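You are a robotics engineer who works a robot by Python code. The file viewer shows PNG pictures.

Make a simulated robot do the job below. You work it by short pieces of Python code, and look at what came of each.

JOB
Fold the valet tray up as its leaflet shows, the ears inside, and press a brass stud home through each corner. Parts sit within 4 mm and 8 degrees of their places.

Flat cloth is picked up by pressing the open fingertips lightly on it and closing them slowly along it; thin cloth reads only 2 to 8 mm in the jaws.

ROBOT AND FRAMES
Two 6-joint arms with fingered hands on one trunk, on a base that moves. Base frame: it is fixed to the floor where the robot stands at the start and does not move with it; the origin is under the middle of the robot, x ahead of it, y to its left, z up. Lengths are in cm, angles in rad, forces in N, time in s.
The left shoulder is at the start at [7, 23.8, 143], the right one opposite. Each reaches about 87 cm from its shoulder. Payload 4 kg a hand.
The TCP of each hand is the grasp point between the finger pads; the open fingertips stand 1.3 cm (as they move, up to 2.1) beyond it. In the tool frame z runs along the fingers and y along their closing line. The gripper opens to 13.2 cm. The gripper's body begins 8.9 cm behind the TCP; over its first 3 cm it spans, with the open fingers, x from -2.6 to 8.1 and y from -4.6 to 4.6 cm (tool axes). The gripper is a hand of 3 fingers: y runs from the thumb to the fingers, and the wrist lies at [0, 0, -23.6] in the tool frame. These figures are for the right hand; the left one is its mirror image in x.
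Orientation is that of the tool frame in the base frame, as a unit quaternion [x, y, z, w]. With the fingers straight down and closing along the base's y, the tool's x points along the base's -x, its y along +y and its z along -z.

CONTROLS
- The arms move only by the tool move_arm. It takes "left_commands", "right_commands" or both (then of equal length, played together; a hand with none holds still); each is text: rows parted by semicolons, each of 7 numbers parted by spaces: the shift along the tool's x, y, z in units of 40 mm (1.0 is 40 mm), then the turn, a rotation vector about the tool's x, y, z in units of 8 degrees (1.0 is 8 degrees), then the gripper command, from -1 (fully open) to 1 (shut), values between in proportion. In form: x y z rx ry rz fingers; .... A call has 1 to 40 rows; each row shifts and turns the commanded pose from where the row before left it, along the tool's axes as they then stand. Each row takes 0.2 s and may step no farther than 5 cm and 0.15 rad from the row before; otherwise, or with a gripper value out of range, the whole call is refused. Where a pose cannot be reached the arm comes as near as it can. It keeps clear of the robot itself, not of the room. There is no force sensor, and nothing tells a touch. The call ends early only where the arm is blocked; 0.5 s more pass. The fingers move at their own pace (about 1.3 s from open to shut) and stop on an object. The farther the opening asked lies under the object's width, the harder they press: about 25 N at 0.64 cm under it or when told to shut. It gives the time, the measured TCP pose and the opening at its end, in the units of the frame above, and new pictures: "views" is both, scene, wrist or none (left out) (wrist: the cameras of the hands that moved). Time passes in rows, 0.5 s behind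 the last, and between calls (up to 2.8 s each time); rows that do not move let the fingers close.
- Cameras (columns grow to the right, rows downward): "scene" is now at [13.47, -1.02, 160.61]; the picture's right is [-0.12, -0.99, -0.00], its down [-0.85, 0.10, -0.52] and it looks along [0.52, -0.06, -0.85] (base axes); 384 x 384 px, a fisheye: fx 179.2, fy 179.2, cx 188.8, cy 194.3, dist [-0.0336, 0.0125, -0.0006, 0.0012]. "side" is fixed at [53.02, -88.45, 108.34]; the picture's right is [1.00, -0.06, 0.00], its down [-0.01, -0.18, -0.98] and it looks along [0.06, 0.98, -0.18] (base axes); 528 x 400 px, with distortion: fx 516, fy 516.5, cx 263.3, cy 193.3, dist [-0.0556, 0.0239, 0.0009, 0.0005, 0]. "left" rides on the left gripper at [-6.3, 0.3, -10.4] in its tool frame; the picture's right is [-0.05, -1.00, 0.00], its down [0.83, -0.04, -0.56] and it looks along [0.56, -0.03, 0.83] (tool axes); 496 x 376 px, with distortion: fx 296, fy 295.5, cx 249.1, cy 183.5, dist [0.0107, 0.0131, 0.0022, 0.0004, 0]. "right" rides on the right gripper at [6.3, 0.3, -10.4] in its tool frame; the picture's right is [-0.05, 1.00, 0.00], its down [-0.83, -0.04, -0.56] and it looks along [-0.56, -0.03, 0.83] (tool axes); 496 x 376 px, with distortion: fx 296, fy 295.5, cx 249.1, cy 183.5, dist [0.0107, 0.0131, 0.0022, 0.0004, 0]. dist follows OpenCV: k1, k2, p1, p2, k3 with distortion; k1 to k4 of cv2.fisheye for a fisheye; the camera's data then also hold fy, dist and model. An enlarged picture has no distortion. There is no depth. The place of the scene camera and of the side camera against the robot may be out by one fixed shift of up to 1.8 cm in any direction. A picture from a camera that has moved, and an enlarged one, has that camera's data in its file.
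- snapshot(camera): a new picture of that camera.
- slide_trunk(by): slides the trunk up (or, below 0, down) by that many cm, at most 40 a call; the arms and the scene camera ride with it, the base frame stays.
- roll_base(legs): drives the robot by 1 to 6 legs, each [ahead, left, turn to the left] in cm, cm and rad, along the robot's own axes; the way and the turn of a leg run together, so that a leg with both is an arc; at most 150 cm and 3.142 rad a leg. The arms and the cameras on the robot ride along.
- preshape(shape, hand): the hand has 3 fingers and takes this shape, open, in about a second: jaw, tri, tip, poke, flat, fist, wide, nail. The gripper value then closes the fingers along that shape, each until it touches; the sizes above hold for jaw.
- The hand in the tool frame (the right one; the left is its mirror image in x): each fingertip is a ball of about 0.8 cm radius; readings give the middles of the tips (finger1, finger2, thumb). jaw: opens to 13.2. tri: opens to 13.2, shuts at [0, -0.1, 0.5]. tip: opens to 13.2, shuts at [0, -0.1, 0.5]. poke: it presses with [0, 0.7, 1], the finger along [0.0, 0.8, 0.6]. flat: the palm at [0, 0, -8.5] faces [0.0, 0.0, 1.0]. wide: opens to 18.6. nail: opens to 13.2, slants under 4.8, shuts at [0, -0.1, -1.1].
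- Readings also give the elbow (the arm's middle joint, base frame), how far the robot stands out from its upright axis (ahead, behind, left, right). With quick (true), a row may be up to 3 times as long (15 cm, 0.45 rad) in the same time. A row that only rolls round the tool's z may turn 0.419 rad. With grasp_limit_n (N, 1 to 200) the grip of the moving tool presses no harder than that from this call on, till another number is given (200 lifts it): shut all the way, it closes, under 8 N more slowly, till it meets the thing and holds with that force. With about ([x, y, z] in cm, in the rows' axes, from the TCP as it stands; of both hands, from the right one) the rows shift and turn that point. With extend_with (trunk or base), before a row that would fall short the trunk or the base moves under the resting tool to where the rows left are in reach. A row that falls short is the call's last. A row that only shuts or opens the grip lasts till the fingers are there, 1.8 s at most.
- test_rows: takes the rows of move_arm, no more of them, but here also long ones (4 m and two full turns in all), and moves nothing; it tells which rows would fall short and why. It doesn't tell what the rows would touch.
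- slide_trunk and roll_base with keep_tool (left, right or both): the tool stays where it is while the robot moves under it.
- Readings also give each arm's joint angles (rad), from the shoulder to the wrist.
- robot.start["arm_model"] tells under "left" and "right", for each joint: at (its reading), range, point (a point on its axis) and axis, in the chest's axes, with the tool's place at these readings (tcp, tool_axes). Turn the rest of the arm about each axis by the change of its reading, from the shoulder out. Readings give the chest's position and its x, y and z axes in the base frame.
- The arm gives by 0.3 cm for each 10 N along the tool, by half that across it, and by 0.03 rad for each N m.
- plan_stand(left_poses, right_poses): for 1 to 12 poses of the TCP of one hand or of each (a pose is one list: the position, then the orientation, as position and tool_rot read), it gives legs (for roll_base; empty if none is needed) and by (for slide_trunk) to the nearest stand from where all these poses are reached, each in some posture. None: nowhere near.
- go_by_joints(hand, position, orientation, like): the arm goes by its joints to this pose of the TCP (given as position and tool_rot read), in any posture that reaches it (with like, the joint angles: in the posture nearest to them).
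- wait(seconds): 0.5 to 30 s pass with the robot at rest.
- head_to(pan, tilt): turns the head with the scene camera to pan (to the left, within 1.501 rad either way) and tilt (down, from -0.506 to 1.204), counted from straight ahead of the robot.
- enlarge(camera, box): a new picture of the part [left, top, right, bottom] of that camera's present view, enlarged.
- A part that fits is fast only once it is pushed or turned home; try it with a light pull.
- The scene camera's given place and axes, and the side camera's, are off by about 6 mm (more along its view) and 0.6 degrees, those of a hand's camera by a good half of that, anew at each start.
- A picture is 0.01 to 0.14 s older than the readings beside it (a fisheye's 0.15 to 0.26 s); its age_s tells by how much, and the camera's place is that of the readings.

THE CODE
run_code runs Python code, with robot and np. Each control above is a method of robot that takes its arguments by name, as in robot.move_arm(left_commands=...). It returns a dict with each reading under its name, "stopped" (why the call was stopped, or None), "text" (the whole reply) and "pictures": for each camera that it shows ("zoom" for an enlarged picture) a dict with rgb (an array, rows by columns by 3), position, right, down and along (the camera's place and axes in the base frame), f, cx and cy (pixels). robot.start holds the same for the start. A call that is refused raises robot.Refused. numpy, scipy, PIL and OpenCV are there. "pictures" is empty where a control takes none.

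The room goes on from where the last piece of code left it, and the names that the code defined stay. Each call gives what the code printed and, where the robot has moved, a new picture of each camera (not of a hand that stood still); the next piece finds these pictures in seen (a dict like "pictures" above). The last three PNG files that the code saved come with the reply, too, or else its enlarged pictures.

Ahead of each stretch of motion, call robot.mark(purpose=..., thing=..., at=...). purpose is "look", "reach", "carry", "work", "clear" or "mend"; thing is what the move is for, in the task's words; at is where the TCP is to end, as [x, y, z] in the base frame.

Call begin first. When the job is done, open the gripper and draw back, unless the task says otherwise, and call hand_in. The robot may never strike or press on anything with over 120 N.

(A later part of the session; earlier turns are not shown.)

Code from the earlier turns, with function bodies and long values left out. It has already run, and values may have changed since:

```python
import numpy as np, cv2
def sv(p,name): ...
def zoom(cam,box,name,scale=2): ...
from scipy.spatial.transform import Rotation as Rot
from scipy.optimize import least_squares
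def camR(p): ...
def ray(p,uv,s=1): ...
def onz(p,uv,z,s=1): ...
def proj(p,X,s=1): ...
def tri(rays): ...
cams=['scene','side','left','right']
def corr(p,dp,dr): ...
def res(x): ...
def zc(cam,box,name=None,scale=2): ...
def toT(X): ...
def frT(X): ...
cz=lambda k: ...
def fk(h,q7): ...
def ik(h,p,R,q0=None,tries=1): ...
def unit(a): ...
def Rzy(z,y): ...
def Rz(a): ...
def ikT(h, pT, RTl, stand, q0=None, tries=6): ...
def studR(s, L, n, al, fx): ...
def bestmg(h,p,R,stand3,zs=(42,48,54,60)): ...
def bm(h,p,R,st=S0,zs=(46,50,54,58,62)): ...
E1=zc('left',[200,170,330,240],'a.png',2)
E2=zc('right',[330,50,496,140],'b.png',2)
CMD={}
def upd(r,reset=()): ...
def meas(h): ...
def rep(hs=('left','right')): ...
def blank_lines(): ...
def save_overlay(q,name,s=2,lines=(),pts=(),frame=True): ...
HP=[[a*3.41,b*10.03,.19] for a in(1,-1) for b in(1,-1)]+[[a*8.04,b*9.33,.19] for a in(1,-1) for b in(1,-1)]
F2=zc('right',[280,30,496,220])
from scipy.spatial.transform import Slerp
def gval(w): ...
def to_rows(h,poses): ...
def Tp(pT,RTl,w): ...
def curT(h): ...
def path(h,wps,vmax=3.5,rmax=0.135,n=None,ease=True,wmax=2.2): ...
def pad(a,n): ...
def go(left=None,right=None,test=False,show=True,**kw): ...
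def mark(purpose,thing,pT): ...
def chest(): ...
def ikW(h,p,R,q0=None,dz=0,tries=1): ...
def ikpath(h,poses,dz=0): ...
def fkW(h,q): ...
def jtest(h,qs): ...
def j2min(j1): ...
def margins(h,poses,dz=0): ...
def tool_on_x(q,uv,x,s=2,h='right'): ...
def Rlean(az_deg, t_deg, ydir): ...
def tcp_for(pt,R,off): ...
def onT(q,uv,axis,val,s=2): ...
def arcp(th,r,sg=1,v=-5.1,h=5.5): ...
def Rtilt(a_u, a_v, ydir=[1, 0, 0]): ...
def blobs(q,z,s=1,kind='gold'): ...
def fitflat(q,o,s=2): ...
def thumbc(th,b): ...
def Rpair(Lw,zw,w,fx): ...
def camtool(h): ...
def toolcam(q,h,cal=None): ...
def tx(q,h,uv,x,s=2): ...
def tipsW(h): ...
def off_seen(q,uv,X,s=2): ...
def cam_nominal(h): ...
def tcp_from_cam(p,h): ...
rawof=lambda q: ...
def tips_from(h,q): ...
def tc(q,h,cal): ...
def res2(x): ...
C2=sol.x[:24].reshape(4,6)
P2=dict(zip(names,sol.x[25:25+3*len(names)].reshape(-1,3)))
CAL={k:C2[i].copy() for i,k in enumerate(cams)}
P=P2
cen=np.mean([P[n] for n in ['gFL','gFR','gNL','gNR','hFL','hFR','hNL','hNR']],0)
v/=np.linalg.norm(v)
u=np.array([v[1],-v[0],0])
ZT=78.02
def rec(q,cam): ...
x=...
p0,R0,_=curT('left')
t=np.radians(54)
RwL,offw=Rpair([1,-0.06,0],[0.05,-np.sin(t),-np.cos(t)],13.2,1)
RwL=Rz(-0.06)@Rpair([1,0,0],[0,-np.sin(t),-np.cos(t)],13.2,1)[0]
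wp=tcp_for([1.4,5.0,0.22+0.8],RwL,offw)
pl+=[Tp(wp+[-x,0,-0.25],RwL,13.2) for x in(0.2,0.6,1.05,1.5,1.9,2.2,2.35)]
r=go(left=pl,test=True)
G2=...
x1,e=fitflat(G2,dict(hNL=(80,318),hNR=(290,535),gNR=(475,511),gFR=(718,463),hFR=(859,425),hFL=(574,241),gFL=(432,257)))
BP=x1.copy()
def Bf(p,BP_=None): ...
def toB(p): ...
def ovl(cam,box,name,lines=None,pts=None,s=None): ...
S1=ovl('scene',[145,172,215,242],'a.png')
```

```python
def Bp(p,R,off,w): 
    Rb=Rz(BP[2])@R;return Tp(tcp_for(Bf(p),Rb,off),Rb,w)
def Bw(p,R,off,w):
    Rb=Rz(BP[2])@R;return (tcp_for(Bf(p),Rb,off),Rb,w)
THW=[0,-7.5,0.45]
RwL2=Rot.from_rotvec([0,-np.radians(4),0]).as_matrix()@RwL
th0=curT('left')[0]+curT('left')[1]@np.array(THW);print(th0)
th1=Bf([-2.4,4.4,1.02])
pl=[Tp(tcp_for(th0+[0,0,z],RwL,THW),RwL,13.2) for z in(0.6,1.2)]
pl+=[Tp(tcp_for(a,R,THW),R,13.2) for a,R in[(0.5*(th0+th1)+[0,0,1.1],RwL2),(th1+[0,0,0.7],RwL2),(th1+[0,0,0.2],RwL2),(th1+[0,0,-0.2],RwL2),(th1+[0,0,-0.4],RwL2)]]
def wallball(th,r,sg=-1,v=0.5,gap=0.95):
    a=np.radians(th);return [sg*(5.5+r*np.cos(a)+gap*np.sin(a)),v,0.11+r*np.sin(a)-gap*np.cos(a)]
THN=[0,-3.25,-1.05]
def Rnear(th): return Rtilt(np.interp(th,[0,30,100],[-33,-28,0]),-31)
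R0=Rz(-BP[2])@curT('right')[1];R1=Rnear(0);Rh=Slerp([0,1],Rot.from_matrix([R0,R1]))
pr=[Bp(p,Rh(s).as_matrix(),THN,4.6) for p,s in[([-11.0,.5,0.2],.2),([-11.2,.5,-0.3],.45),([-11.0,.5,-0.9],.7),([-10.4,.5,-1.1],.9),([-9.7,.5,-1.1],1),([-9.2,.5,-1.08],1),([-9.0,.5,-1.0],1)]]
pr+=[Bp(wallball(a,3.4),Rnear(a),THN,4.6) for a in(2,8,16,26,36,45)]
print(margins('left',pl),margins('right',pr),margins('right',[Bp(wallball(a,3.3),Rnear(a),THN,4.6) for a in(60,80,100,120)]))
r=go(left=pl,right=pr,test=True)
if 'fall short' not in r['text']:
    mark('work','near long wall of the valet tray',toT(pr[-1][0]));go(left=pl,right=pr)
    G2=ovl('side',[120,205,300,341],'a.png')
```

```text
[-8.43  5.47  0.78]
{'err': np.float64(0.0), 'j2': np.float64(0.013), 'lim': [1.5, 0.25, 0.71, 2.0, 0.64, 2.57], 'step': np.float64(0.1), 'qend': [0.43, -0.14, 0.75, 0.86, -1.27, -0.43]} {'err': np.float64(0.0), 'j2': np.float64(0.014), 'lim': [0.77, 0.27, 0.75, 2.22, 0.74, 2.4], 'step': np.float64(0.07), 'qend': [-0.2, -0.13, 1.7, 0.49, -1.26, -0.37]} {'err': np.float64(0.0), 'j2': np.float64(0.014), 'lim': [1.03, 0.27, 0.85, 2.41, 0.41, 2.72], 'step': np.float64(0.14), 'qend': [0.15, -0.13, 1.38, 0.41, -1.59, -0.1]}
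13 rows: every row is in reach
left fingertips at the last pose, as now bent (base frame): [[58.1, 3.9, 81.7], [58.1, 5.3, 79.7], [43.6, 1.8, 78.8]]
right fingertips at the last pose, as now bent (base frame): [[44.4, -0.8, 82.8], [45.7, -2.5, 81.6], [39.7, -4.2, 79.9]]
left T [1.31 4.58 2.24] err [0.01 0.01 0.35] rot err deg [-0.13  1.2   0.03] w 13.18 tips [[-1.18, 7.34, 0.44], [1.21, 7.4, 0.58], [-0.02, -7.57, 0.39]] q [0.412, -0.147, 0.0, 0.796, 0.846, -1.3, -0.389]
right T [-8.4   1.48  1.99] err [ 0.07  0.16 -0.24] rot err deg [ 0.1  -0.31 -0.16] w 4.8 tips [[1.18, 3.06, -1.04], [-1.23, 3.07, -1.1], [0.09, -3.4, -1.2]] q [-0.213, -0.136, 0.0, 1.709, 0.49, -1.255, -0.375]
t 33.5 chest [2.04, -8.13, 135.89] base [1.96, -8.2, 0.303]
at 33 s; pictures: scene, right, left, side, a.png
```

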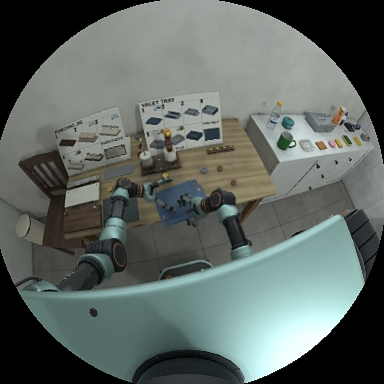

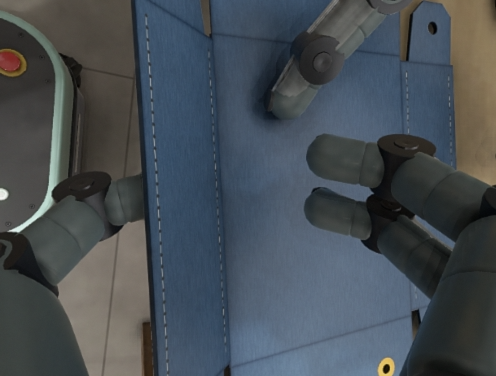

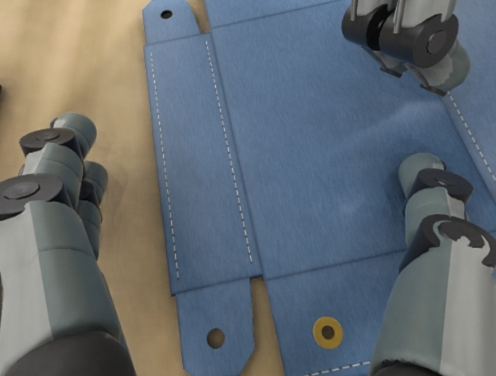

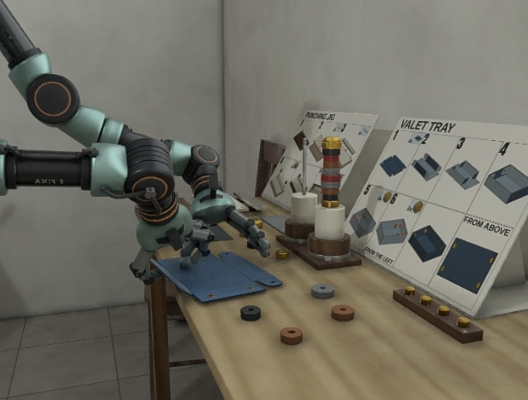

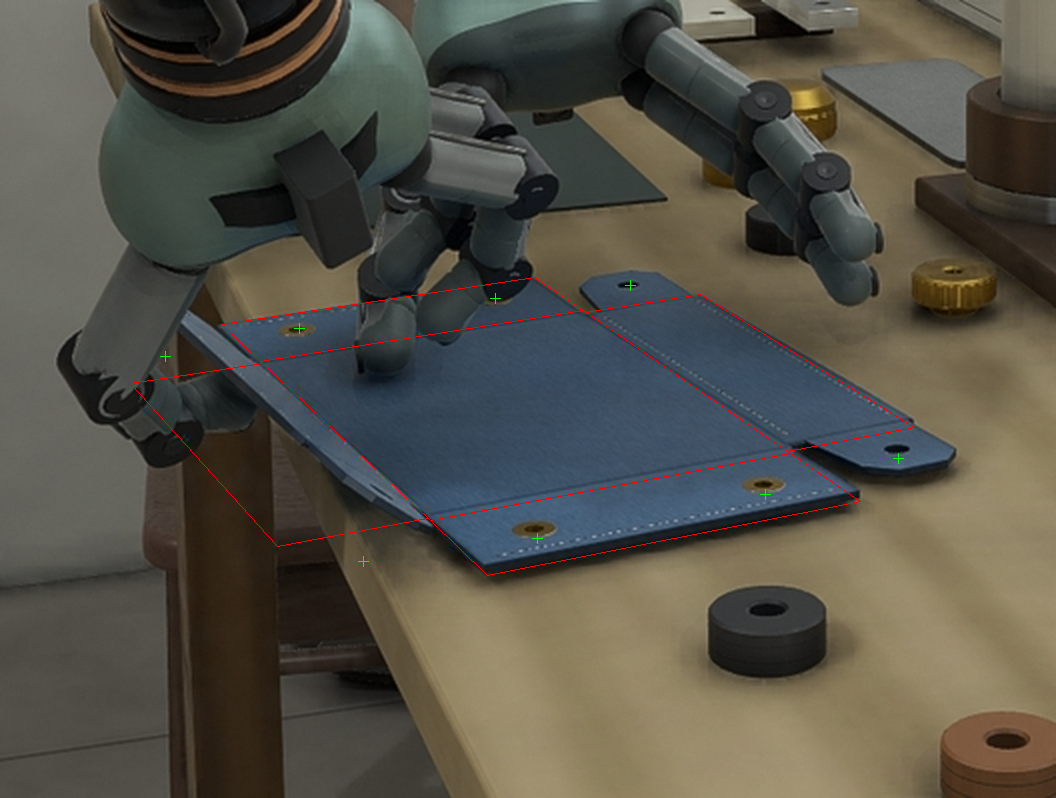

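```python
pl=[Tp(tcp_for(th1+[0,0,z],RwL2,THW),RwL2,13.2) for z in(-0.65,-0.85)]
pr=[Bp(wallball(a,3.35),Rnear(a),THN,4.6) for a in(47,52,60,69,78,87,96,104,110)]
r=go(left=pl,right=pr,test=True)
if 'fall short' not in r['text']:
    mark('work','near long wall of the valet tray',toT(pr[-1][0]));go(left=pl,right=pr)
    G2=ovl('side',[130,215,300,343],'a.png')
```

```text
9 rows: every row is in reach
left fingertips at the last pose, as now bent (base frame): [[58.1, 3.9, 81.2], [58.1, 5.3, 79.3], [43.5, 1.8, 78.3]]
right fingertips at the last pose, as now bent (base frame): [[48.1, 0.9, 82.2], [48.9, -1.0, 81.0], [42.6, -2.8, 81.6]]
left T [1.09 4.54 2.1 ] err [-0.21 -0.04  0.66] rot err deg [-0.25  1.85 -0.03] w 13.18 tips [[-1.18, 7.34, 0.44], [1.21, 7.4, 0.58], [0.08, -7.44, 0.39]] q [0.433, -0.145, 0.0, 0.754, 0.853, -1.297, -0.394]
right T [-5.48  1.9   2.59] err [-0.21  0.17 -0.09] rot err deg [-0.03  0.05 -0.08] w 4.79 tips [[1.18, 3.06, -1.04], [-1.23, 3.07, -1.1], [-0.01, -3.22, -1.02]] q [0.119, -0.14, 0.0, 1.426, 0.401, -1.602, -0.098]
t 35.7 chest [1.99, -8.22, 135.92] base [1.96, -8.2, 0.303]
at 36 s; pictures: scene, right, side, a.png
```

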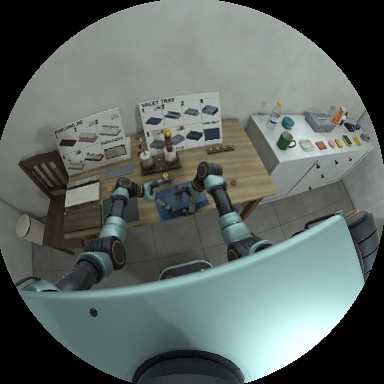

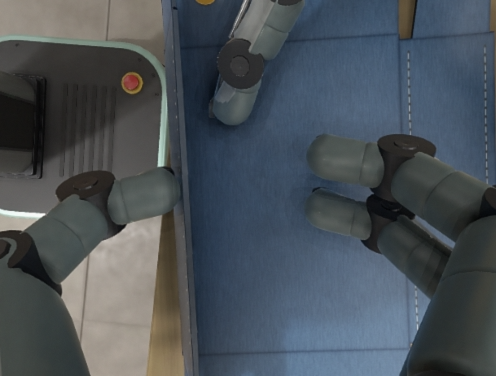

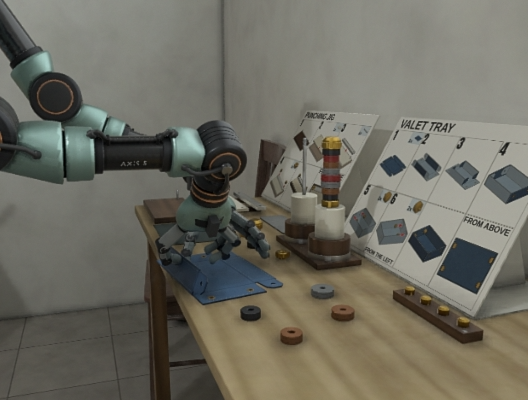

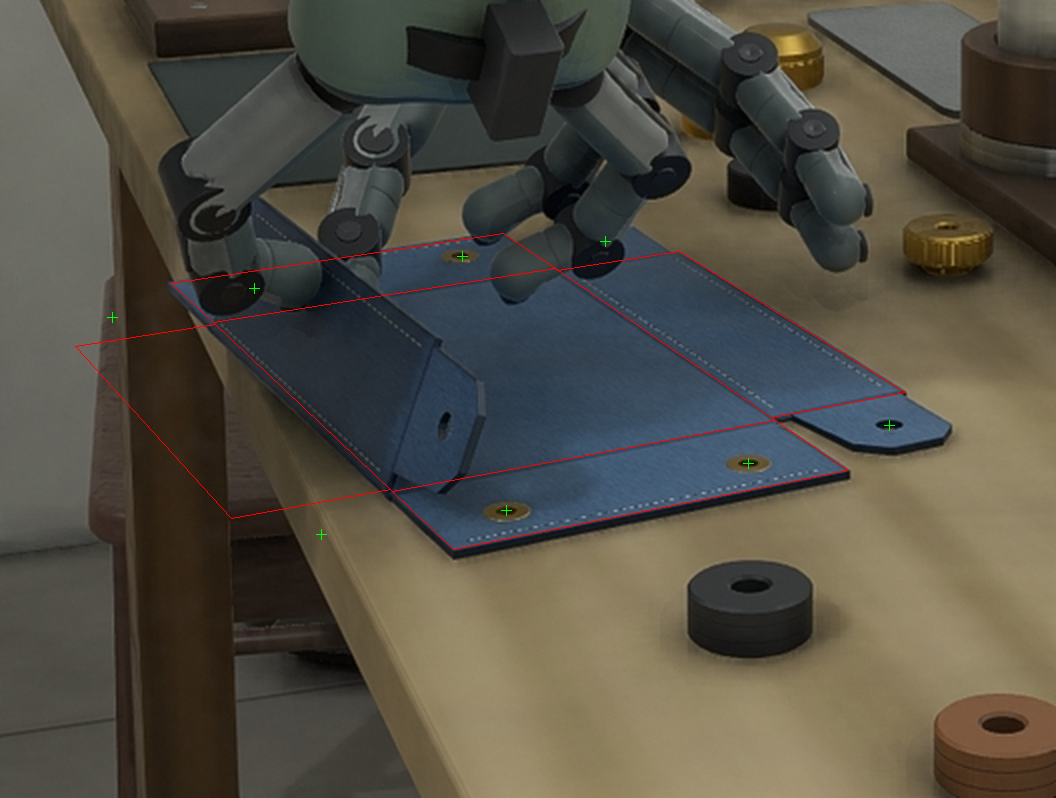

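```python
for uv in [(405,72),(283,77),(252,110),(247,174),(277,206),(385,218),(312,142)]: print(onT(rec(F2,'right'),uv,2,.21))
TH=0.21;HZ=0.105
EAR=np.array([[9.5,7.3],[9.5,10.2],[8.8,10.9],[7.3,10.9],[6.6,10.15],[5.95,7.3]])
def rotax(p,o,a,ang): return (np.array(p,float)-o)@Rot.from_rotvec(np.array(a,float)*np.radians(ang)).as_matrix().T+o
def onlong(p,su,A): return rotax(p,np.array([5.5*su,0,HZ]),[0,-su,0],A['F' if su>0 else 'N'])
def onend(p,sv,A): return rotax(p,np.array([0,7.5*sv,HZ]),[sv,0,0],A['L' if sv>0 else 'R'])
def onear(p,su,sv,A): return onlong(rotax(p,np.array([0,7.3*sv,HZ]),[sv,0,0],A[('F' if su>0 else 'N')+('L' if sv>0 else 'R')]),su,A)
ANG=dict(N=106,F=0,L=0,R=0,NL=0,NR=0,FL=0,FR=0)
def circ(c,r,z): return [[c[0]+r*np.cos(a),c[1]+r*np.sin(a),z] for a in np.linspace(0,2*np.pi,17)]
def tray_lines(A=None,z=TH):
    A=A or ANG;L=[[[5.5,7.5,z],[5.5,-7.5,z],[-5.5,-7.5,z],[-5.5,7.5,z],[5.5,7.5,z]]]
    for e in(1,-1):
        L.append(onend([[5.5,7.5*e,z],[5.5,11.7*e,z],[-5.5,11.7*e,z],[-5.5,7.5*e,z]],e,A))
        L.append(onlong([[5.5*e,7.3,z],[9.7*e,7.3,z],[9.7*e,-7.3,z],[5.5*e,-7.3,z]],e,A))
        for f in(1,-1):
            L.append(onear([[a*e,b*f,z] for a,b in EAR],e,f,A));L.append(onear(circ((8.04*e,9.33*f),.33,z),e,f,A));L.append(onend(circ((3.41*e,10.03*f),.25,z),f,A))
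    return [np.array(l) for l in L]
def ov(cam,box,name,z=TH): return ovl(cam,box,name,tray_lines(z=z),[])
ov('side',[170,240,250,300],'b.png')
Rp=Rtilt(0,-31);MIDN=[0,-0.1,-1.05]
pr=path('right',[Bw([-5.5,0.5,2.9],Rp,MIDN,4.6)],n=5)
print(margins('right',pr));mark('work','near long wall of the valet tray',toT(pr[-1][0]));go(right=pr)
G2=ov('side',[150,235,250,310],'a.png')
```

```text
[-9.52 -7.37  0.21]
[ -9.55 -10.24   0.21]
[ -8.86 -10.92   0.21]
[ -7.38 -10.93   0.21]
[ -6.57 -10.13   0.21]
[-6.14 -7.38  0.21]
[-8.05 -9.4   0.21]
{'err': np.float64(0.0), 'j2': np.float64(0.015), 'lim': [1.18, 0.27, 1.0, 2.46, 0.41, 2.89], 'step': np.float64(0.03), 'qend': [0.03, -0.14, 1.51, 0.4, -1.6, -0.12]}
right T [-8.75  1.38  1.89] err [-0.11  0.08 -0.11] rot err deg [ 0.07 -0.02 -0.16] w 4.76 tips [[1.18, 3.06, -1.04], [-1.23, 3.07, -1.1], [0.04, -3.21, -1.16]] q [0.01, -0.14, 0.0, 1.531, 0.398, -1.602, -0.115]
t 37.7 chest [2.04, -8.1, 135.89] base [1.97, -8.2, 0.303]
at 38 s; pictures: scene, right, side, b.png, a.png
```

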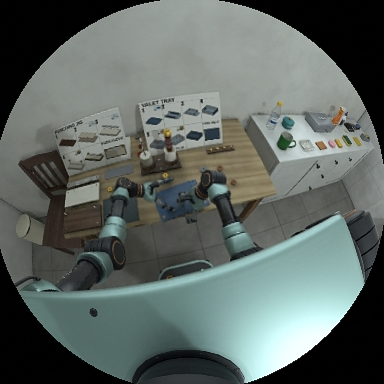

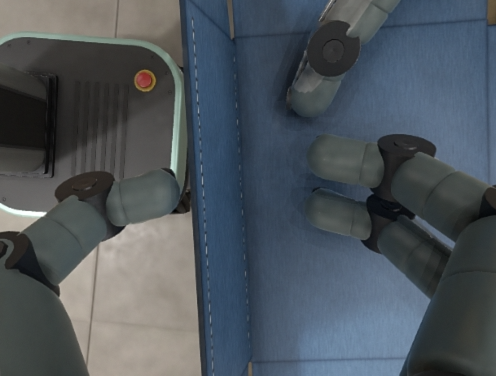

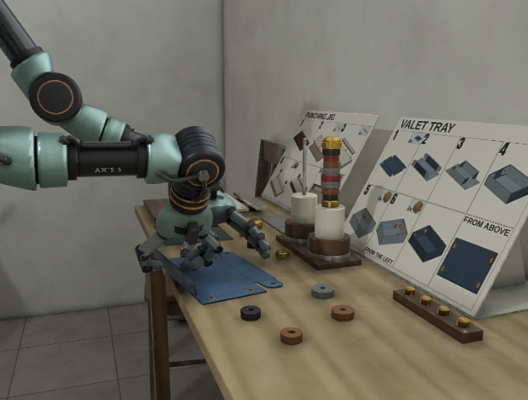

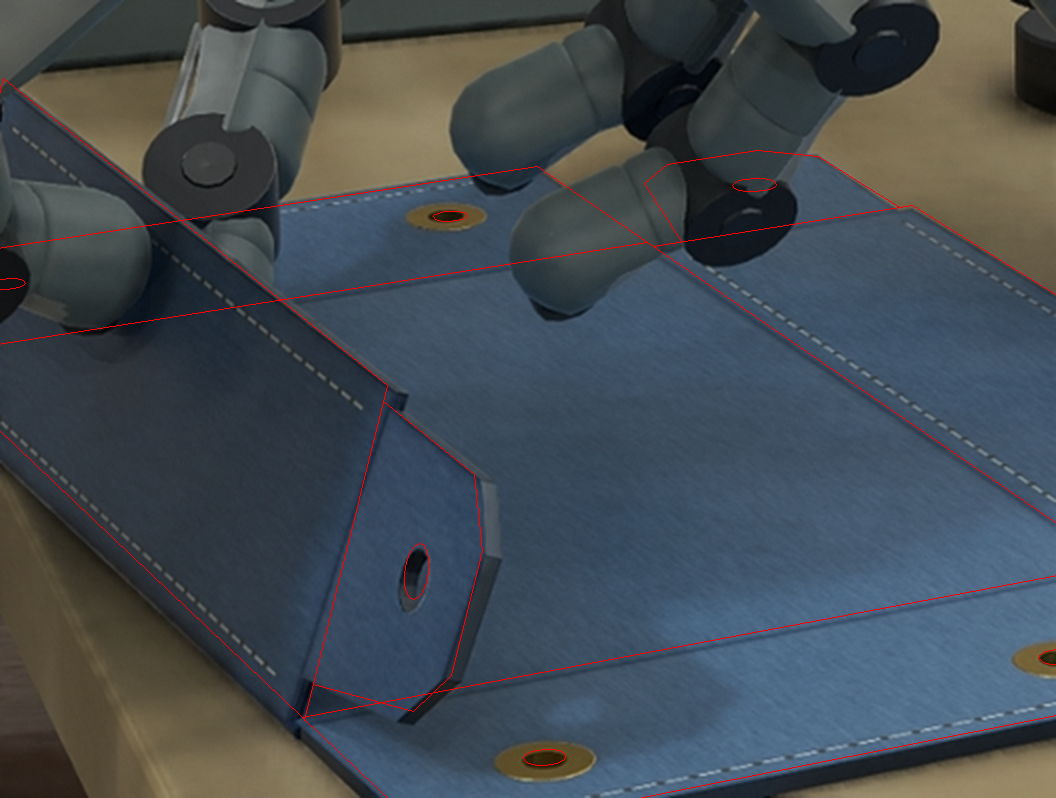

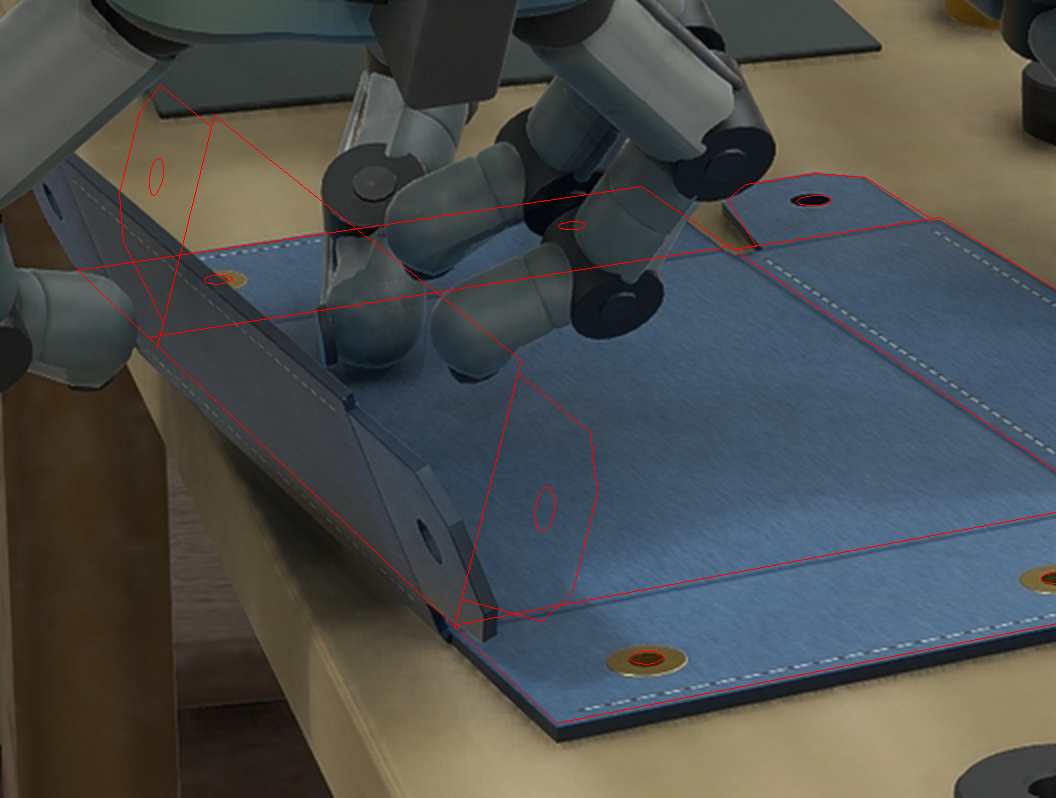

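```python
def fitang(q,key,obsl,s=2):
    def f(x):
        A=dict(ANG);A[key]=x[0];return np.concatenate([proj(q,frT(Bf(fn(A))),s)-uv for fn,uv in obsl])
    r=least_squares(f,[ANG[key]]);return round(r.x[0],1),np.round(r.fun,1)
print(fitang(G2,'N',[(lambda A:onlong([-9.7,-7.3,TH],-1,A),(354,394)),(lambda A:onear([-8.04,-9.33,0],-1,-1,A),(429,542))]))
EAR[-1,0]=6.12
RwL3=Rot.from_rotvec([0,-np.radians(5),0]).as_matrix()@RwL2
th2=Bf([0.2,4.4,1.02])
pl=[Tp(tcp_for(a,R,THW),R,13.2) for a,R in[(th1+[0,0,-0.1],RwL2),(th1+[0,0,0.6],RwL2),(0.5*(th1+th2)+[0,0,0.9],RwL3),(th2+[0,0,0.6],RwL3),(th2+[0,0,0.0],RwL3),(th2+[0,0,-0.45],RwL3),(th2+[0,0,-0.75],RwL3)]]
pr=[CMD['right']]*4+[Bp(wallball(a,3.35),Rp,THN,4.6) for a in(58,62,70,82,95,107,118,127,133)]
print(margins('left',pl),margins('right',pr))
r=go(left=pl,right=pr,test=True)
if 'fall short' not in r['text']:
    mark('work','near long wall of the valet tray',toT(pr[-1][0]));go(left=pl,right=pr)
    ANG['N']=135;G2=ov('side',[170,235,270,310],'a.png')
```

```text
(np.float64(68.7), array([-2.6, -1.5, -1. , -6.4]))
{'err': np.float64(0.0), 'j2': np.float64(0.026), 'lim': [1.54, 0.25, 0.63, 1.97, 0.7, 2.48], 'step': np.float64(0.11), 'qend': [0.49, -0.14, 0.67, 0.89, -1.21, -0.52]} {'err': np.float64(0.0), 'j2': np.float64(0.017), 'lim': [1.17, 0.27, 1.0, 2.45, 0.4, 2.88], 'step': np.float64(0.04), 'qend': [0.18, -0.13, 1.34, 0.41, -1.57, -0.11]}
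13 rows: every row is in reach
left fingertips at the last pose, as now bent (base frame): [[60.2, 4.9, 82.6], [60.3, 6.3, 80.7], [45.9, 2.9, 78.4]]
right fingertips at the last pose, as now bent (base frame): [[49.3, 1.4, 81.8], [50.1, -0.4, 80.6], [44.0, -2.2, 81.3]]
left T [3.8  4.68 2.87] err [ 0.06 -0.22  0.69] rot err deg [-0.3   1.55  0.2 ] w 13.21 tips [[-1.18, 7.34, 0.44], [1.21, 7.4, 0.58], [0.08, -7.44, 0.39]] q [0.471, -0.14, 0.0, 0.723, 0.876, -1.244, -0.471]
right T [-4.32  1.92  2.24] err [-0.38  0.02 -0.07] rot err deg [ 0.17  0.21 -0.1 ] w 4.77 tips [[1.18, 3.06, -1.04], [-1.23, 3.07, -1.1], [0.02, -3.27, -1.18]] q [0.159, -0.134, 0.0, 1.365, 0.407, -1.583, -0.101]
t 40.8 chest [1.92, -8.13, 135.82] base [1.96, -8.2, 0.303]
at 41 s; pictures: scene, right, left, side, a.png
```

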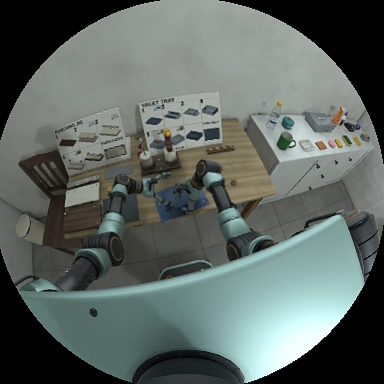

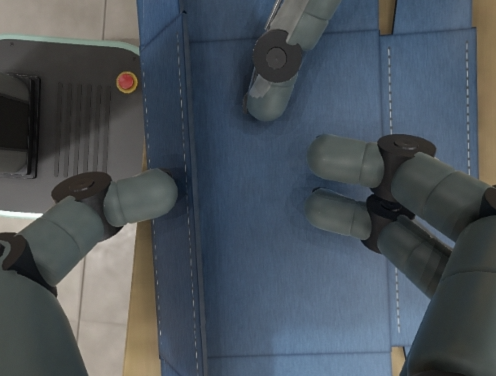

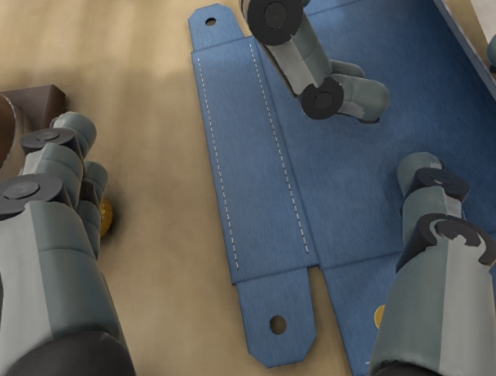

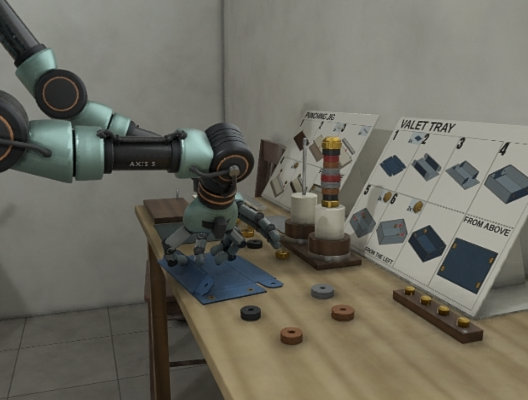

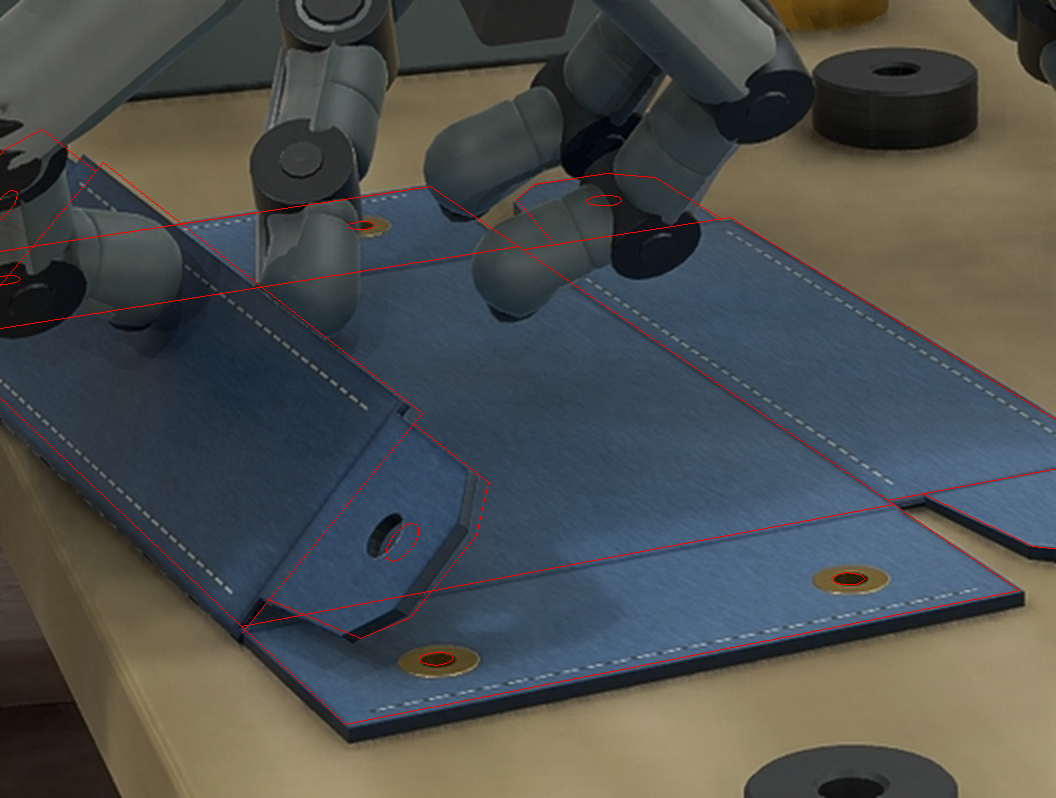

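```python
print(fitang(G2,'N',[(lambda A:onlong([-9.7,-7.3,TH],-1,A),(412,413)),(lambda A:onear([-8.04,-9.33,0],-1,-1,A),(386,535))]))
pr=[Bp(wallball(a,3.35),Rp,THN,4.6) for a in(126,112,96,80)]+[Bp([-5.5,0.5,2.9],Rp,MIDN,4.6)]
mark('work','near long wall of the valet tray',toT(pr[-1][0]));go(right=pr)
ANG['N']=88;G2=ov('side',[160,235,260,310],'a.png')
```

```text
(np.float64(133.1), array([ 4. , -5.2,  2.8, -3.4]))
right T [-8.8   1.31  1.94] err [-0.15  0.01 -0.06] rot err deg [-0.04 -0.11 -0.12] w 4.43 tips [[1.18, 3.06, -1.04], [-1.23, 3.07, -1.1], [0.04, -3.2, -1.18]] q [0.01, -0.138, 0.0, 1.529, 0.4, -1.602, -0.115]
t 42.3 chest [1.96, -8.09, 135.89] base [1.97, -8.2, 0.303]
at 42 s; pictures: scene, right, side, a.png
```

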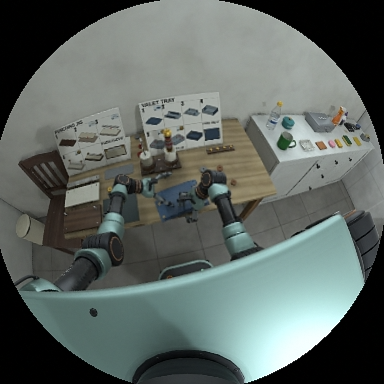

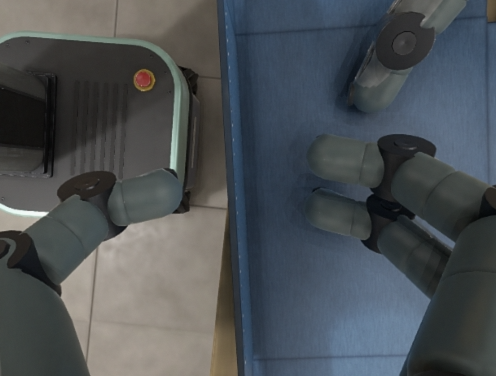

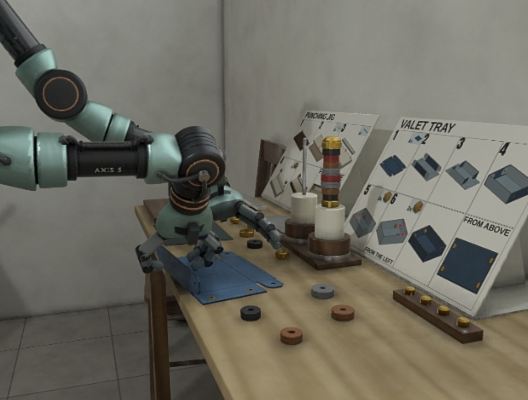

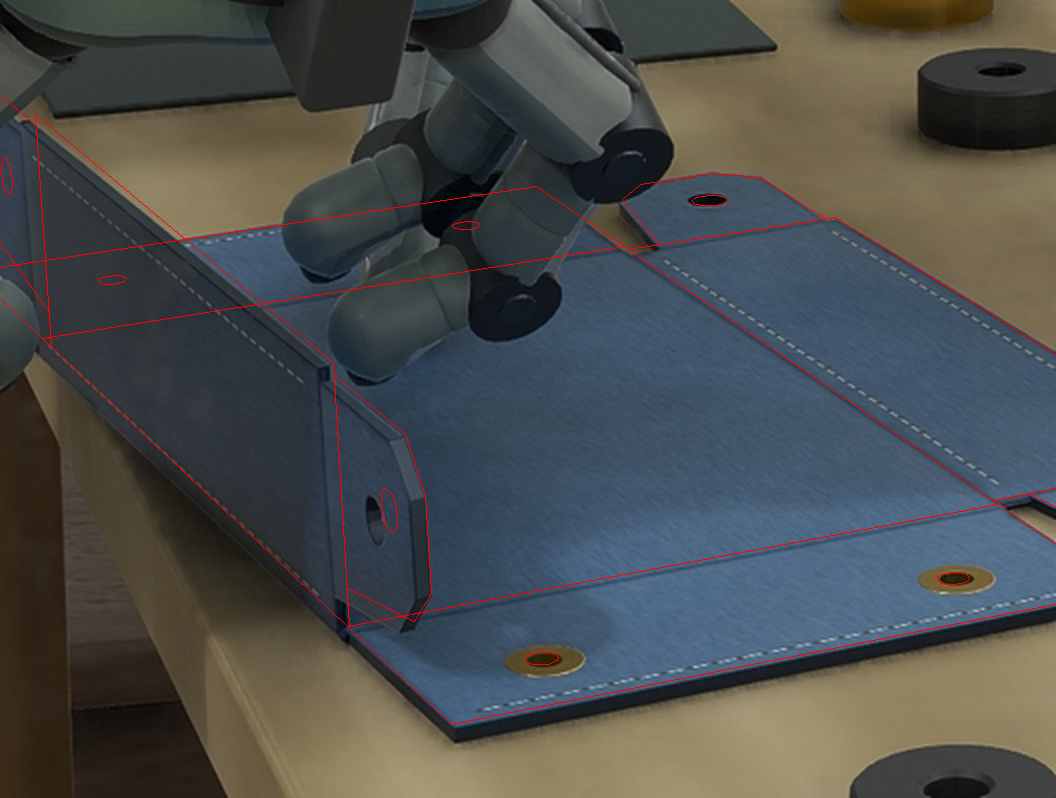

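```python
print(fitang(G2,'N',[(lambda A:onlong([-9.7,-7.3,TH],-1,A),(331,368)),(lambda A:onear([-8.04,-9.33,0],-1,-1,A),(375,521))]))
SH={'left':'jaw','right':'nail'}
def digit(w,shape,thumb):
    y=w/2+(0.88 if thumb else 0.78)
    sj=np.interp(w,[0,3.1,13.2],[28,20,-16] if thumb else [42,32,-13])
    if shape=='nail':
        k=np.interp(w,[4.8,8],[1,0]);sl=k*(70 if thumb else 65)+(1-k)*sj;z=k*-1.05+(1-k)*0.47
    else: sl=sj;z=0.47
    s=np.radians(sl);tip=np.array([y,z]);dip=tip+2.25*np.array([np.sin(s),-np.cos(s)]);b=np.array([3.0,-8.7])
    L1,L2=(4.9,3.4) if thumb else (4.8,3.3);d=np.linalg.norm(dip-b);e=(dip-b)/d
    a=min((L1**2-L2**2+d*d)/(2*d),L1);hh=np.sqrt(max(L1**2-a*a,0));pip=b+a*e+hh*np.array([e[1],-e[0]])
    na=s-np.radians(64);nd=np.array([-np.sin(na),np.cos(na)]);nf=np.array([-np.cos(na),-np.sin(na)])
    return b,pip,dip,tip,tip+0.88*nd,nf
def hand_spheres(h,w,shape=None):
    shape=shape or SH[h];S=[];m=1 if h=='right' else -1
    for nm,x,th in[('f+',1.2,False),('f-',-1.2,False),('th',0,True)]:
        b,pip,dip,tip,nc,nf=digit(w,shape,th);sg=-1 if th else 1;f3=lambda p,dx=0:[x+dx,sg*p[0],p[1]];k=1.06 if th else 1
        for a,c,r,n,lab in[(b,pip,.95,5,'prox'),(pip,dip,.87,4,'mid'),(dip,tip,.8,4,'dist')]:
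            for s in np.linspace(0,1,n+1): S.append((f3(a+(c-a)*s),r*k,nm+(' tip' if lab=='dist' and s==1 else ' '+lab)))
        for p,lab in[(pip,'pip'),(dip,'dip')]:
            for dx in(-.4,.4):S.append((f3(p,dx),.85*k,nm+' '+lab))
        for dx in(-.35,.35):
            for df in(-.35,.45): S.append((f3(nc+df*nf,dx),.11,nm+' nail'))
    for z in(-11,-13.5,-15.5):
        for y in(-2,0,2):S.append(([0,y,z],2.7,'body'))
    for z in(-18,-21,-23.6):S.append(([0,0,z],3.8,'wrist'))
    S.append(([0,0,-24],5.2,'wristjoint'))
    for x,z,r in[(7,-11.2,1.7),(4.2,-11.5,.8),(5,-13.5,.8),(-3.4,-11.3,1.2),(-3.4,-12.6,1.2)]:S.append(([m*x,0.3,z],r,'cam' if x>0 else 'backbox'))
    return np.array([s[0] for s in S],float),np.array([s[1] for s in S]),[s[2] for s in S]
OBS=[('nut',(13.07,5.36),1.5,1.55),('blkL',(10.64,14.6),1.55,1.25),('grey',(11.67,-14.17),1.8,1.2),('blkR',(-1.74,-17.96),1.45,1.2),('brn1',(10.55,-22.69),1.65,1.2),('brn2',(.81,-26.55),1.5,1.2),
('sp1',(20.75,.64),1.9,23.7),('iv1',(20.75,.64),2.8,10.5),('ring1',(20.75,.64),4,5),('rod',(21,12.74),.6,22.5),('iv2',(21,12.74),2.8,10.5),('ring2',(21,12.74),4,5),('g1',(10.2,22.5),1.6,1.3),('g2',(13,28),1.8,2.2)]
def plates(A):
    ex=np.eye(3);out=[]
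    def pl(nm,f,c,hw):
        c=np.array([*c,TH/2]);o=f(c);out.append((nm,o,np.array([f(c+e)-o for e in ex]),np.array([*hw,TH/2])))
    pl('base',lambda p:p,(0,0),(5.5,7.5))
    for e,a,b in[(1,'F','L'),(-1,'N','R')]:
        pl('wall'+a,lambda p:onlong(p,e,A),(7.6*e,0),(2.1,7.3));pl('end'+b,lambda p:onend(p,e,A),(0,9.6*e),(5.5,2.1))
        for f,c in[(1,'L'),(-1,'R')]: pl('ear'+a+c,lambda p:onear(p,e,f,A),(7.95*e,9.05*f),(1.55,1.75))
    return out
def spheresT(h,pose,shape=None):
    p,R,w=pose;c,r,n=hand_spheres(h,w,shape);return toT(c@R.T+p),r,n
def clear(h,pose,A=None,other=None,lim=0.6,shape=None,tipf=None,bp=None):
    c,r,n=spheresT(h,pose,shape);res={}
    def add(nm,d):
        for i in np.where(d<lim)[0]:
            k=(nm,n[i]);res[k]=min(res.get(k,9),round(float(d[i]),2))
    ue=-9.39+0.029*c[:,1];dz=c[:,2];du=ue-c[:,0]
    add('table',np.where(du<0,dz,np.where(dz>0,np.hypot(dz,du),du))-r)
    for nm,xy,rad,top in OBS:
        dr=np.hypot(c[:,0]-xy[0],c[:,1]-xy[1])-rad;add(nm,np.hypot(np.maximum(dr,0),np.maximum(c[:,2]-top,0))-r)
    add('leaflet',(27.2+0.43*c[:,2]-c[:,0])*0.92-r)
    if A is not None:
        b=BP if bp is None else bp;cb=(c-[b[0],b[1],0])@Rz(b[2])
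        if tipf is not None: cb=tipf(cb)
        for nm,o,ax,hw in plates(A):
            add(nm,np.linalg.norm(np.maximum(np.abs((cb-o)@ax.T)-hw,0),axis=1)-r)
    if other is not None:
        c2,r2,n2=spheresT('left' if h=='right' else 'right',other);D=np.linalg.norm(c[:,None]-c2[None],axis=2)-r[:,None]-r2[None];add('hand',D.min(1)-0.4)
    best={}
    for (a,b_),d in res.items():
        best.setdefault(a,[]).append((d,b_))
    return {a:sorted(l)[:3] for a,l in best.items()}
ANG['N']=87.5
print(clear('left',CMD['left'],ANG,CMD['right']),clear('right',CMD['right'],ANG))
def Rleft(lean,rho,az=90):
    # lean toward azimuth az, closing line horizontal (fingers on the far side) at rho=0; rho>0 lowers the fingers
    a=np.radians(az);t=np.radians(lean);z=np.array([-np.sin(t)*np.cos(a),-np.sin(t)*np.sin(a),-np.cos(t)]);y0=np.array([np.sin(a),-np.cos(a),0]);x0=np.cross(y0,z)
    return Rzy(z,np.cos(np.radians(rho))*y0+np.sin(np.radians(rho))*x0)
def Lp(pB,R,off,w): return Tp(tcp_for(Bf(pB),R,off),R,w)
FM=lambda w,x=0:[x,w/2+0.76,-1.07]
for psi,pB,rho in[(15,[11.6,4.6,3.2],33),(15,[10,4.6,2.2],33),(15,[7.8,4.6,2.05],33)]:
    ps=Lp(pB,Rleft(47,rho,92),FM(4.6),4.6)
    print(clear('left',ps,ANG,CMD['right'],shape='nail',tipf=lambda c:rotax(c,np.array([-5.5,0,0]),[0,1,0],psi)),margins('left',[ps]))
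```

```text
(np.float64(87.2), array([-1. , -5. , -1.7, -7.1]))
{'table': [(-0.64, 'th nail'), (-0.59, 'th tip'), (-0.23, 'th dist')], 'nut': [(0.39, 'f+ tip'), (0.48, 'f+ nail')], 'base': [(-0.8, 'th tip'), (-0.44, 'th dist'), (-0.11, 'th nail')]} {}
{} {'err': np.float64(0.0), 'j2': np.float64(0.043), 'lim': [1.67, 0.23, 0.71, 2.15, 0.76, 2.54], 'step': 0, 'qend': [0.52, -0.17, 0.74, 0.71, -1.25, 0.46]}
{'table': [(0.18, 'f+ dip'), (0.38, 'f+ nail'), (0.41, 'f+ mid')], 'base': [(0.56, 'th nail')], 'wallF': [(0.57, 'th nail')]} {'err': np.float64(0.0), 'j2': np.float64(0.019), 'lim': [1.61, 0.22, 0.77, 2.17, 0.75, 2.54], 'step': 0, 'qend': [0.46, -0.18, 0.8, 0.7, -1.25, 0.46]}
{'table': [(0.03, 'f+ dip'), (0.23, 'f+ nail'), (0.26, 'f+ mid')], 'wallF': [(0.13, 'f- tip'), (0.29, 'f- dist')], 'earFL': [(-0.6, 'f+ prox')], 'hand': [(-0.12, 'th dip'), (-0.09, 'th mid'), (-0.02, 'th dist')]} {'err': np.float64(0.0), 'j2': np.float64(-0.025), 'lim': [1.51, 0.21, 0.91, 2.2, 0.72, 2.52], 'step': 0, 'qend': [0.36, -0.19, 0.94, 0.67, -1.29, 0.48]}
at 42 s; pictures: none, as the robot has not moved
```

```python
def tipper(psi): return lambda c:rotax(c,np.array([-5.6,0,0]),[0,1,0],psi)
def tipB(pB,R,psi):
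    "pose given for the level blank (blank frame), turned with it about the near edge"
    Q=Rot.from_rotvec([0,-np.radians(psi),0]).as_matrix();o=np.array([-5.6,0,0]);return (np.array(pB,float)-o)@Q.T+o,Q@R
MIDJ=[0,-0.05,0.47]
RLp=Rleft(57,0,90)
for psi in(0,15,30):
    p,R=tipB([-5.62,5.0,2.75],RLp,psi);ps=Bp(p,R,MIDJ,0.3);print(psi,margins('left',[ps]),clear('left',ps,ANG,tipf=tipper(psi)))
for pB,au in[([10.9,-2.5,1.55],16),([8.2,-2.5,1.45],16)]:
    ps=Bp(pB,Rtilt(au,-10),FM(4.6),4.6);print(margins('right',[ps]),clear('right',ps,ANG,Bp(p,R,MIDJ,0.3),tipf=tipper(11)))
for a,au,w in[(35,16,4.6),(60,14,4.6),(90,10,4.2),(115,5,3.2),(136,0,2.4)]:
    A=dict(ANG,F=a);ps=Bp(wallball(a,3.3,1,-2.5),Rtilt(au,np.interp(a,[35,136],[-12,-20])),FM(w),w)
    hold=Bp([-1.5,5,1.05],RLp,[1.2,3.3,.47],5)
    print(a,margins('right',[ps]),clear('right',ps,A,hold),clear('left',hold,A))
print(margins('left',[hold]))
```

```text
0 {'err': np.float64(0.0), 'j2': np.float64(-0.015), 'lim': [1.08, 0.24, 1.11, 2.0, 0.69, 2.88], 'step': 0, 'qend': [-0.07, -0.17, 1.4, 0.86, -1.32, -0.12]} {'base': [(0.59, 'f+ nail')], 'wallN': [(0.03, 'f+ tip'), (0.03, 'th tip'), (0.11, 'f- tip')]}
15 {'err': np.float64(0.0), 'j2': np.float64(-0.042), 'lim': [0.96, 0.21, 1.02, 1.98, 0.83, 2.62], 'step': 0, 'qend': [-0.19, -0.19, 1.5, 0.88, -1.18, -0.39]} {'base': [(0.59, 'f+ nail')], 'wallN': [(0.03, 'f+ tip'), (0.03, 'th tip'), (0.11, 'f- tip')]}
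30 {'err': np.float64(0.0), 'j2': np.float64(-0.059), 'lim': [0.86, 0.19, 0.99, 1.89, 0.98, 2.28], 'step': 0, 'qend': [-0.29, -0.21, 1.52, 0.98, -1.03, -0.72]} {'base': [(0.59, 'f+ nail')], 'wallN': [(0.03, 'f+ tip'), (0.03, 'th tip'), (0.11, 'f- tip')]}
{'err': np.float64(0.76), 'j2': np.float64(0.126), 'lim': [2.06, 0.22, 0.15, 2.79, 0.66, 2.96], 'step': 0, 'qend': [0.91, -0.19, 0.19, 0.07, -1.35, 0.04]} {'table': [(0.23, 'f- nail'), (0.53, 'f- tip')], 'base': [(-0.11, 'th nail'), (0.13, 'th tip'), (0.54, 'th dist')], 'wallF': [(-0.04, 'th nail'), (0.15, 'th tip')]}
{'err': np.float64(0.0), 'j2': np.float64(0.058), 'lim': [1.85, 0.21, 0.52, 2.83, 0.47, 2.96], 'step': 0, 'qend': [0.7, -0.19, 0.55, 0.03, -1.54, 0.04]} {'table': [(0.13, 'f- nail'), (0.43, 'f- tip'), (0.51, 'f- dist')], 'base': [(0.26, 'th nail'), (0.55, 'th tip')], 'wallF': [(0.25, 'f+ tip'), (0.27, 'f+ dist'), (0.56, 'f+ dip')]}
35 {'err': np.float64(0.0), 'j2': np.float64(0.091), 'lim': [1.91, 0.22, 0.4, 2.77, 0.52, 2.97], 'step': 0, 'qend': [0.76, -0.18, 0.44, 0.09, -1.48, 0.03]} {'table': [(-0.14, 'f- nail'), (0.16, 'f- tip'), (0.24, 'f- dist')], 'wallF': [(-0.09, 'f+ tip'), (0.16, 'f+ dist'), (0.23, 'f- tip')]} {'table': [(0.12, 'f+ nail'), (0.25, 'f+ tip'), (0.53, 'f+ dist')], 'base': [(-0.09, 'f+ nail'), (0.04, 'f+ tip'), (0.32, 'f+ dist')]}
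60 {'err': np.float64(0.0), 'j2': np.float64(0.057), 'lim': [1.76, 0.23, 0.72, 2.76, 0.4, 2.99], 'step': 0, 'qend': [0.6, -0.17, 0.75, 0.1, -1.61, 0.02]} {'wallF': [(-0.01, 'f+ tip'), (0.15, 'f- tip'), (0.41, 'f+ dist')]} {'table': [(0.12, 'f+ nail'), (0.25, 'f+ tip'), (0.53, 'f+ dist')], 'base': [(-0.09, 'f+ nail'), (0.04, 'f+ tip'), (0.32, 'f+ dist')]}
90 {'err': np.float64(0.0), 'j2': np.float64(0.027), 'lim': [1.61, 0.23, 0.98, 2.73, 0.34, 2.99], 'step': 0, 'qend': [0.46, -0.17, 1.02, 0.13, -1.66, -0.01]} {'wallF': [(0.0, 'f- tip'), (0.07, 'f- nail'), (0.12, 'f+ tip')]} {'table': [(0.12, 'f+ nail'), (0.25, 'f+ tip'), (0.53, 'f+ dist')], 'base': [(-0.09, 'f+ nail'), (0.04, 'f+ tip'), (0.32, 'f+ dist')]}
115 {'err': np.float64(0.0), 'j2': np.float64(0.001), 'lim': [1.5, 0.24, 1.15, 2.7, 0.37, 2.96], 'step': 0, 'qend': [0.34, -0.16, 1.18, 0.16, -1.64, -0.04]} {'wallF': [(-0.13, 'f- tip'), (-0.11, 'f- nail'), (0.06, 'f+ nail')]} {'table': [(0.12, 'f+ nail'), (0.25, 'f+ tip'), (0.53, 'f+ dist')], 'base': [(-0.09, 'f+ nail'), (0.04, 'f+ tip'), (0.32, 'f+ dist')]}
136 {'err': np.float64(0.0), 'j2': np.float64(-0.002), 'lim': [1.41, 0.25, 1.23, 2.66, 0.43, 2.92], 'step': 0, 'qend': [0.25, -0.15, 1.29, 0.2, -1.57, -0.08]} {'wallF': [(-0.25, 'f- tip'), (-0.05, 'f- nail'), (0.04, 'f+ nail')]} {'table': [(0.12, 'f+ nail'), (0.25, 'f+ tip'), (0.53, 'f+ dist')], 'base': [(-0.09, 'f+ nail'), (0.04, 'f+ tip'), (0.32, 'f+ dist')]}
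{'err': np.float64(0.0), 'j2': np.float64(-0.021), 'lim': [1.11, 0.23, 1.17, 2.0, 0.71, 2.86], 'step': 0, 'qend': [-0.04, -0.17, 1.34, 0.86, -1.29, -0.14]}
at 42 s; pictures: none, as the robot has not moved
```

```python
def check(pl=None,pr=None,A=None,lim=0.5,every=1,**kw):
    n=max(len(pl or []),len(pr or []));L=pad(pl,n) if pl else [CMD['left']]*n;Rr=pad(pr,n) if pr else [CMD['right']]*n
    for i in range(0,n,every):
        for h,ps,ot,on in(('left',L[i],Rr[i],pl),('right',Rr[i],L[i],pr)):
            if on:
                c=clear(h,ps,A,ot,lim,**kw)
                if c: print(i,h,{k:v[0] for k,v in c.items()})
    if pl: print('L',margins('left',pl))
    if pr: print('R',margins('right',pr))
RLp=Rleft(60,0,90)
BP2=np.array([-3.0,2.6,np.radians(-3)])
BPs=BP.copy();BP=BP2
p,R=tipB([-5.62,5.4,2.8],RLp,33);print(margins('left',[Bp(p,R,MIDJ,0.3)]))
ps=Bp([10.6,-4,2.5],Rtilt(13,-8),FM(4.8),4.8);print(margins('right',[ps]),clear('right',ps,ANG,Bp(p,R,MIDJ,0.3),tipf=tipper(14)))
hovR=Bw([11.2,-4,6.3],Rtilt(10,-10),FM(4.8),4.8)
BP=BPs
p0,R0,_=curT('left');pr0,Rr0,_=curT('right')
pl=path('left',[(p0+[0,0.2,3.0],R0,12.5),Bw([2.5,6.2,6.9],Rleft(58,-3,86),MIDJ,8.5),Bw([-4.5,6.2,6.9],RLp,MIDJ,4.6),Bw([-5.62,5.6,5.2],RLp,MIDJ,3.6),Bw([-5.62,5.4,2.8],RLp,MIDJ,3.2)],vmax=2.4,wmax=1.8)
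pr=path('right',[(pr0+[0.2,-1.6,2.9],Rr0,4.7),(pr0+[3,-4.5,4],Rz(.08)@Rtilt(2,-26),4.8),hovR],n=len(pl))
check(pl,pr,ANG)
r=go(left=pl,right=pr,test=True)
```

```text
{'err': np.float64(0.0), 'j2': np.float64(0.094), 'lim': [1.01, 0.35, 1.14, 1.7, 0.8, 2.14], 'step': 0, 'qend': [-0.14, -0.06, 1.37, 1.16, -1.2, -0.86]}
{'err': np.float64(0.0), 'j2': np.float64(0.065), 'lim': [1.82, 0.22, 0.63, 2.82, 0.47, 2.81], 'step': 0, 'qend': [0.66, -0.18, 0.67, 0.04, -1.54, 0.19]} {'base': [(0.07, 'th nail'), (0.35, 'th tip')], 'wallF': [(0.36, 'th nail'), (0.46, 'th tip')]}
0 left {'table': (0.24, 'th nail'), 'base': (0.03, 'th nail')}
L {'err': np.float64(0.0), 'j2': np.float64(0.009), 'lim': [1.06, 0.26, 0.7, 1.91, 0.58, 2.51], 'step': np.float64(0.15), 'qend': [-0.07, -0.14, 1.37, 0.95, -1.31, -0.16]}
R {'err': np.float64(0.0), 'j2': np.float64(0.021), 'lim': [1.17, 0.22, 0.9, 2.43, 0.26, 2.82], 'step': np.float64(0.13), 'qend': [0.58, -0.18, 0.94, 0.05, -1.66, 0.18]}
11 rows: every row is in reach
left fingertips at the last pose, as now bent (base frame): [[47.3, 3.9, 82.0], [46.8, 4.9, 79.8], [33.4, -1.7, 81.0]]
right fingertips at the last pose, as now bent (base frame): [[58.9, 0.7, 84.5], [59.4, -1.6, 84.1], [53.1, -2.0, 85.5]]
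at 42 s; pictures: scene, side
```

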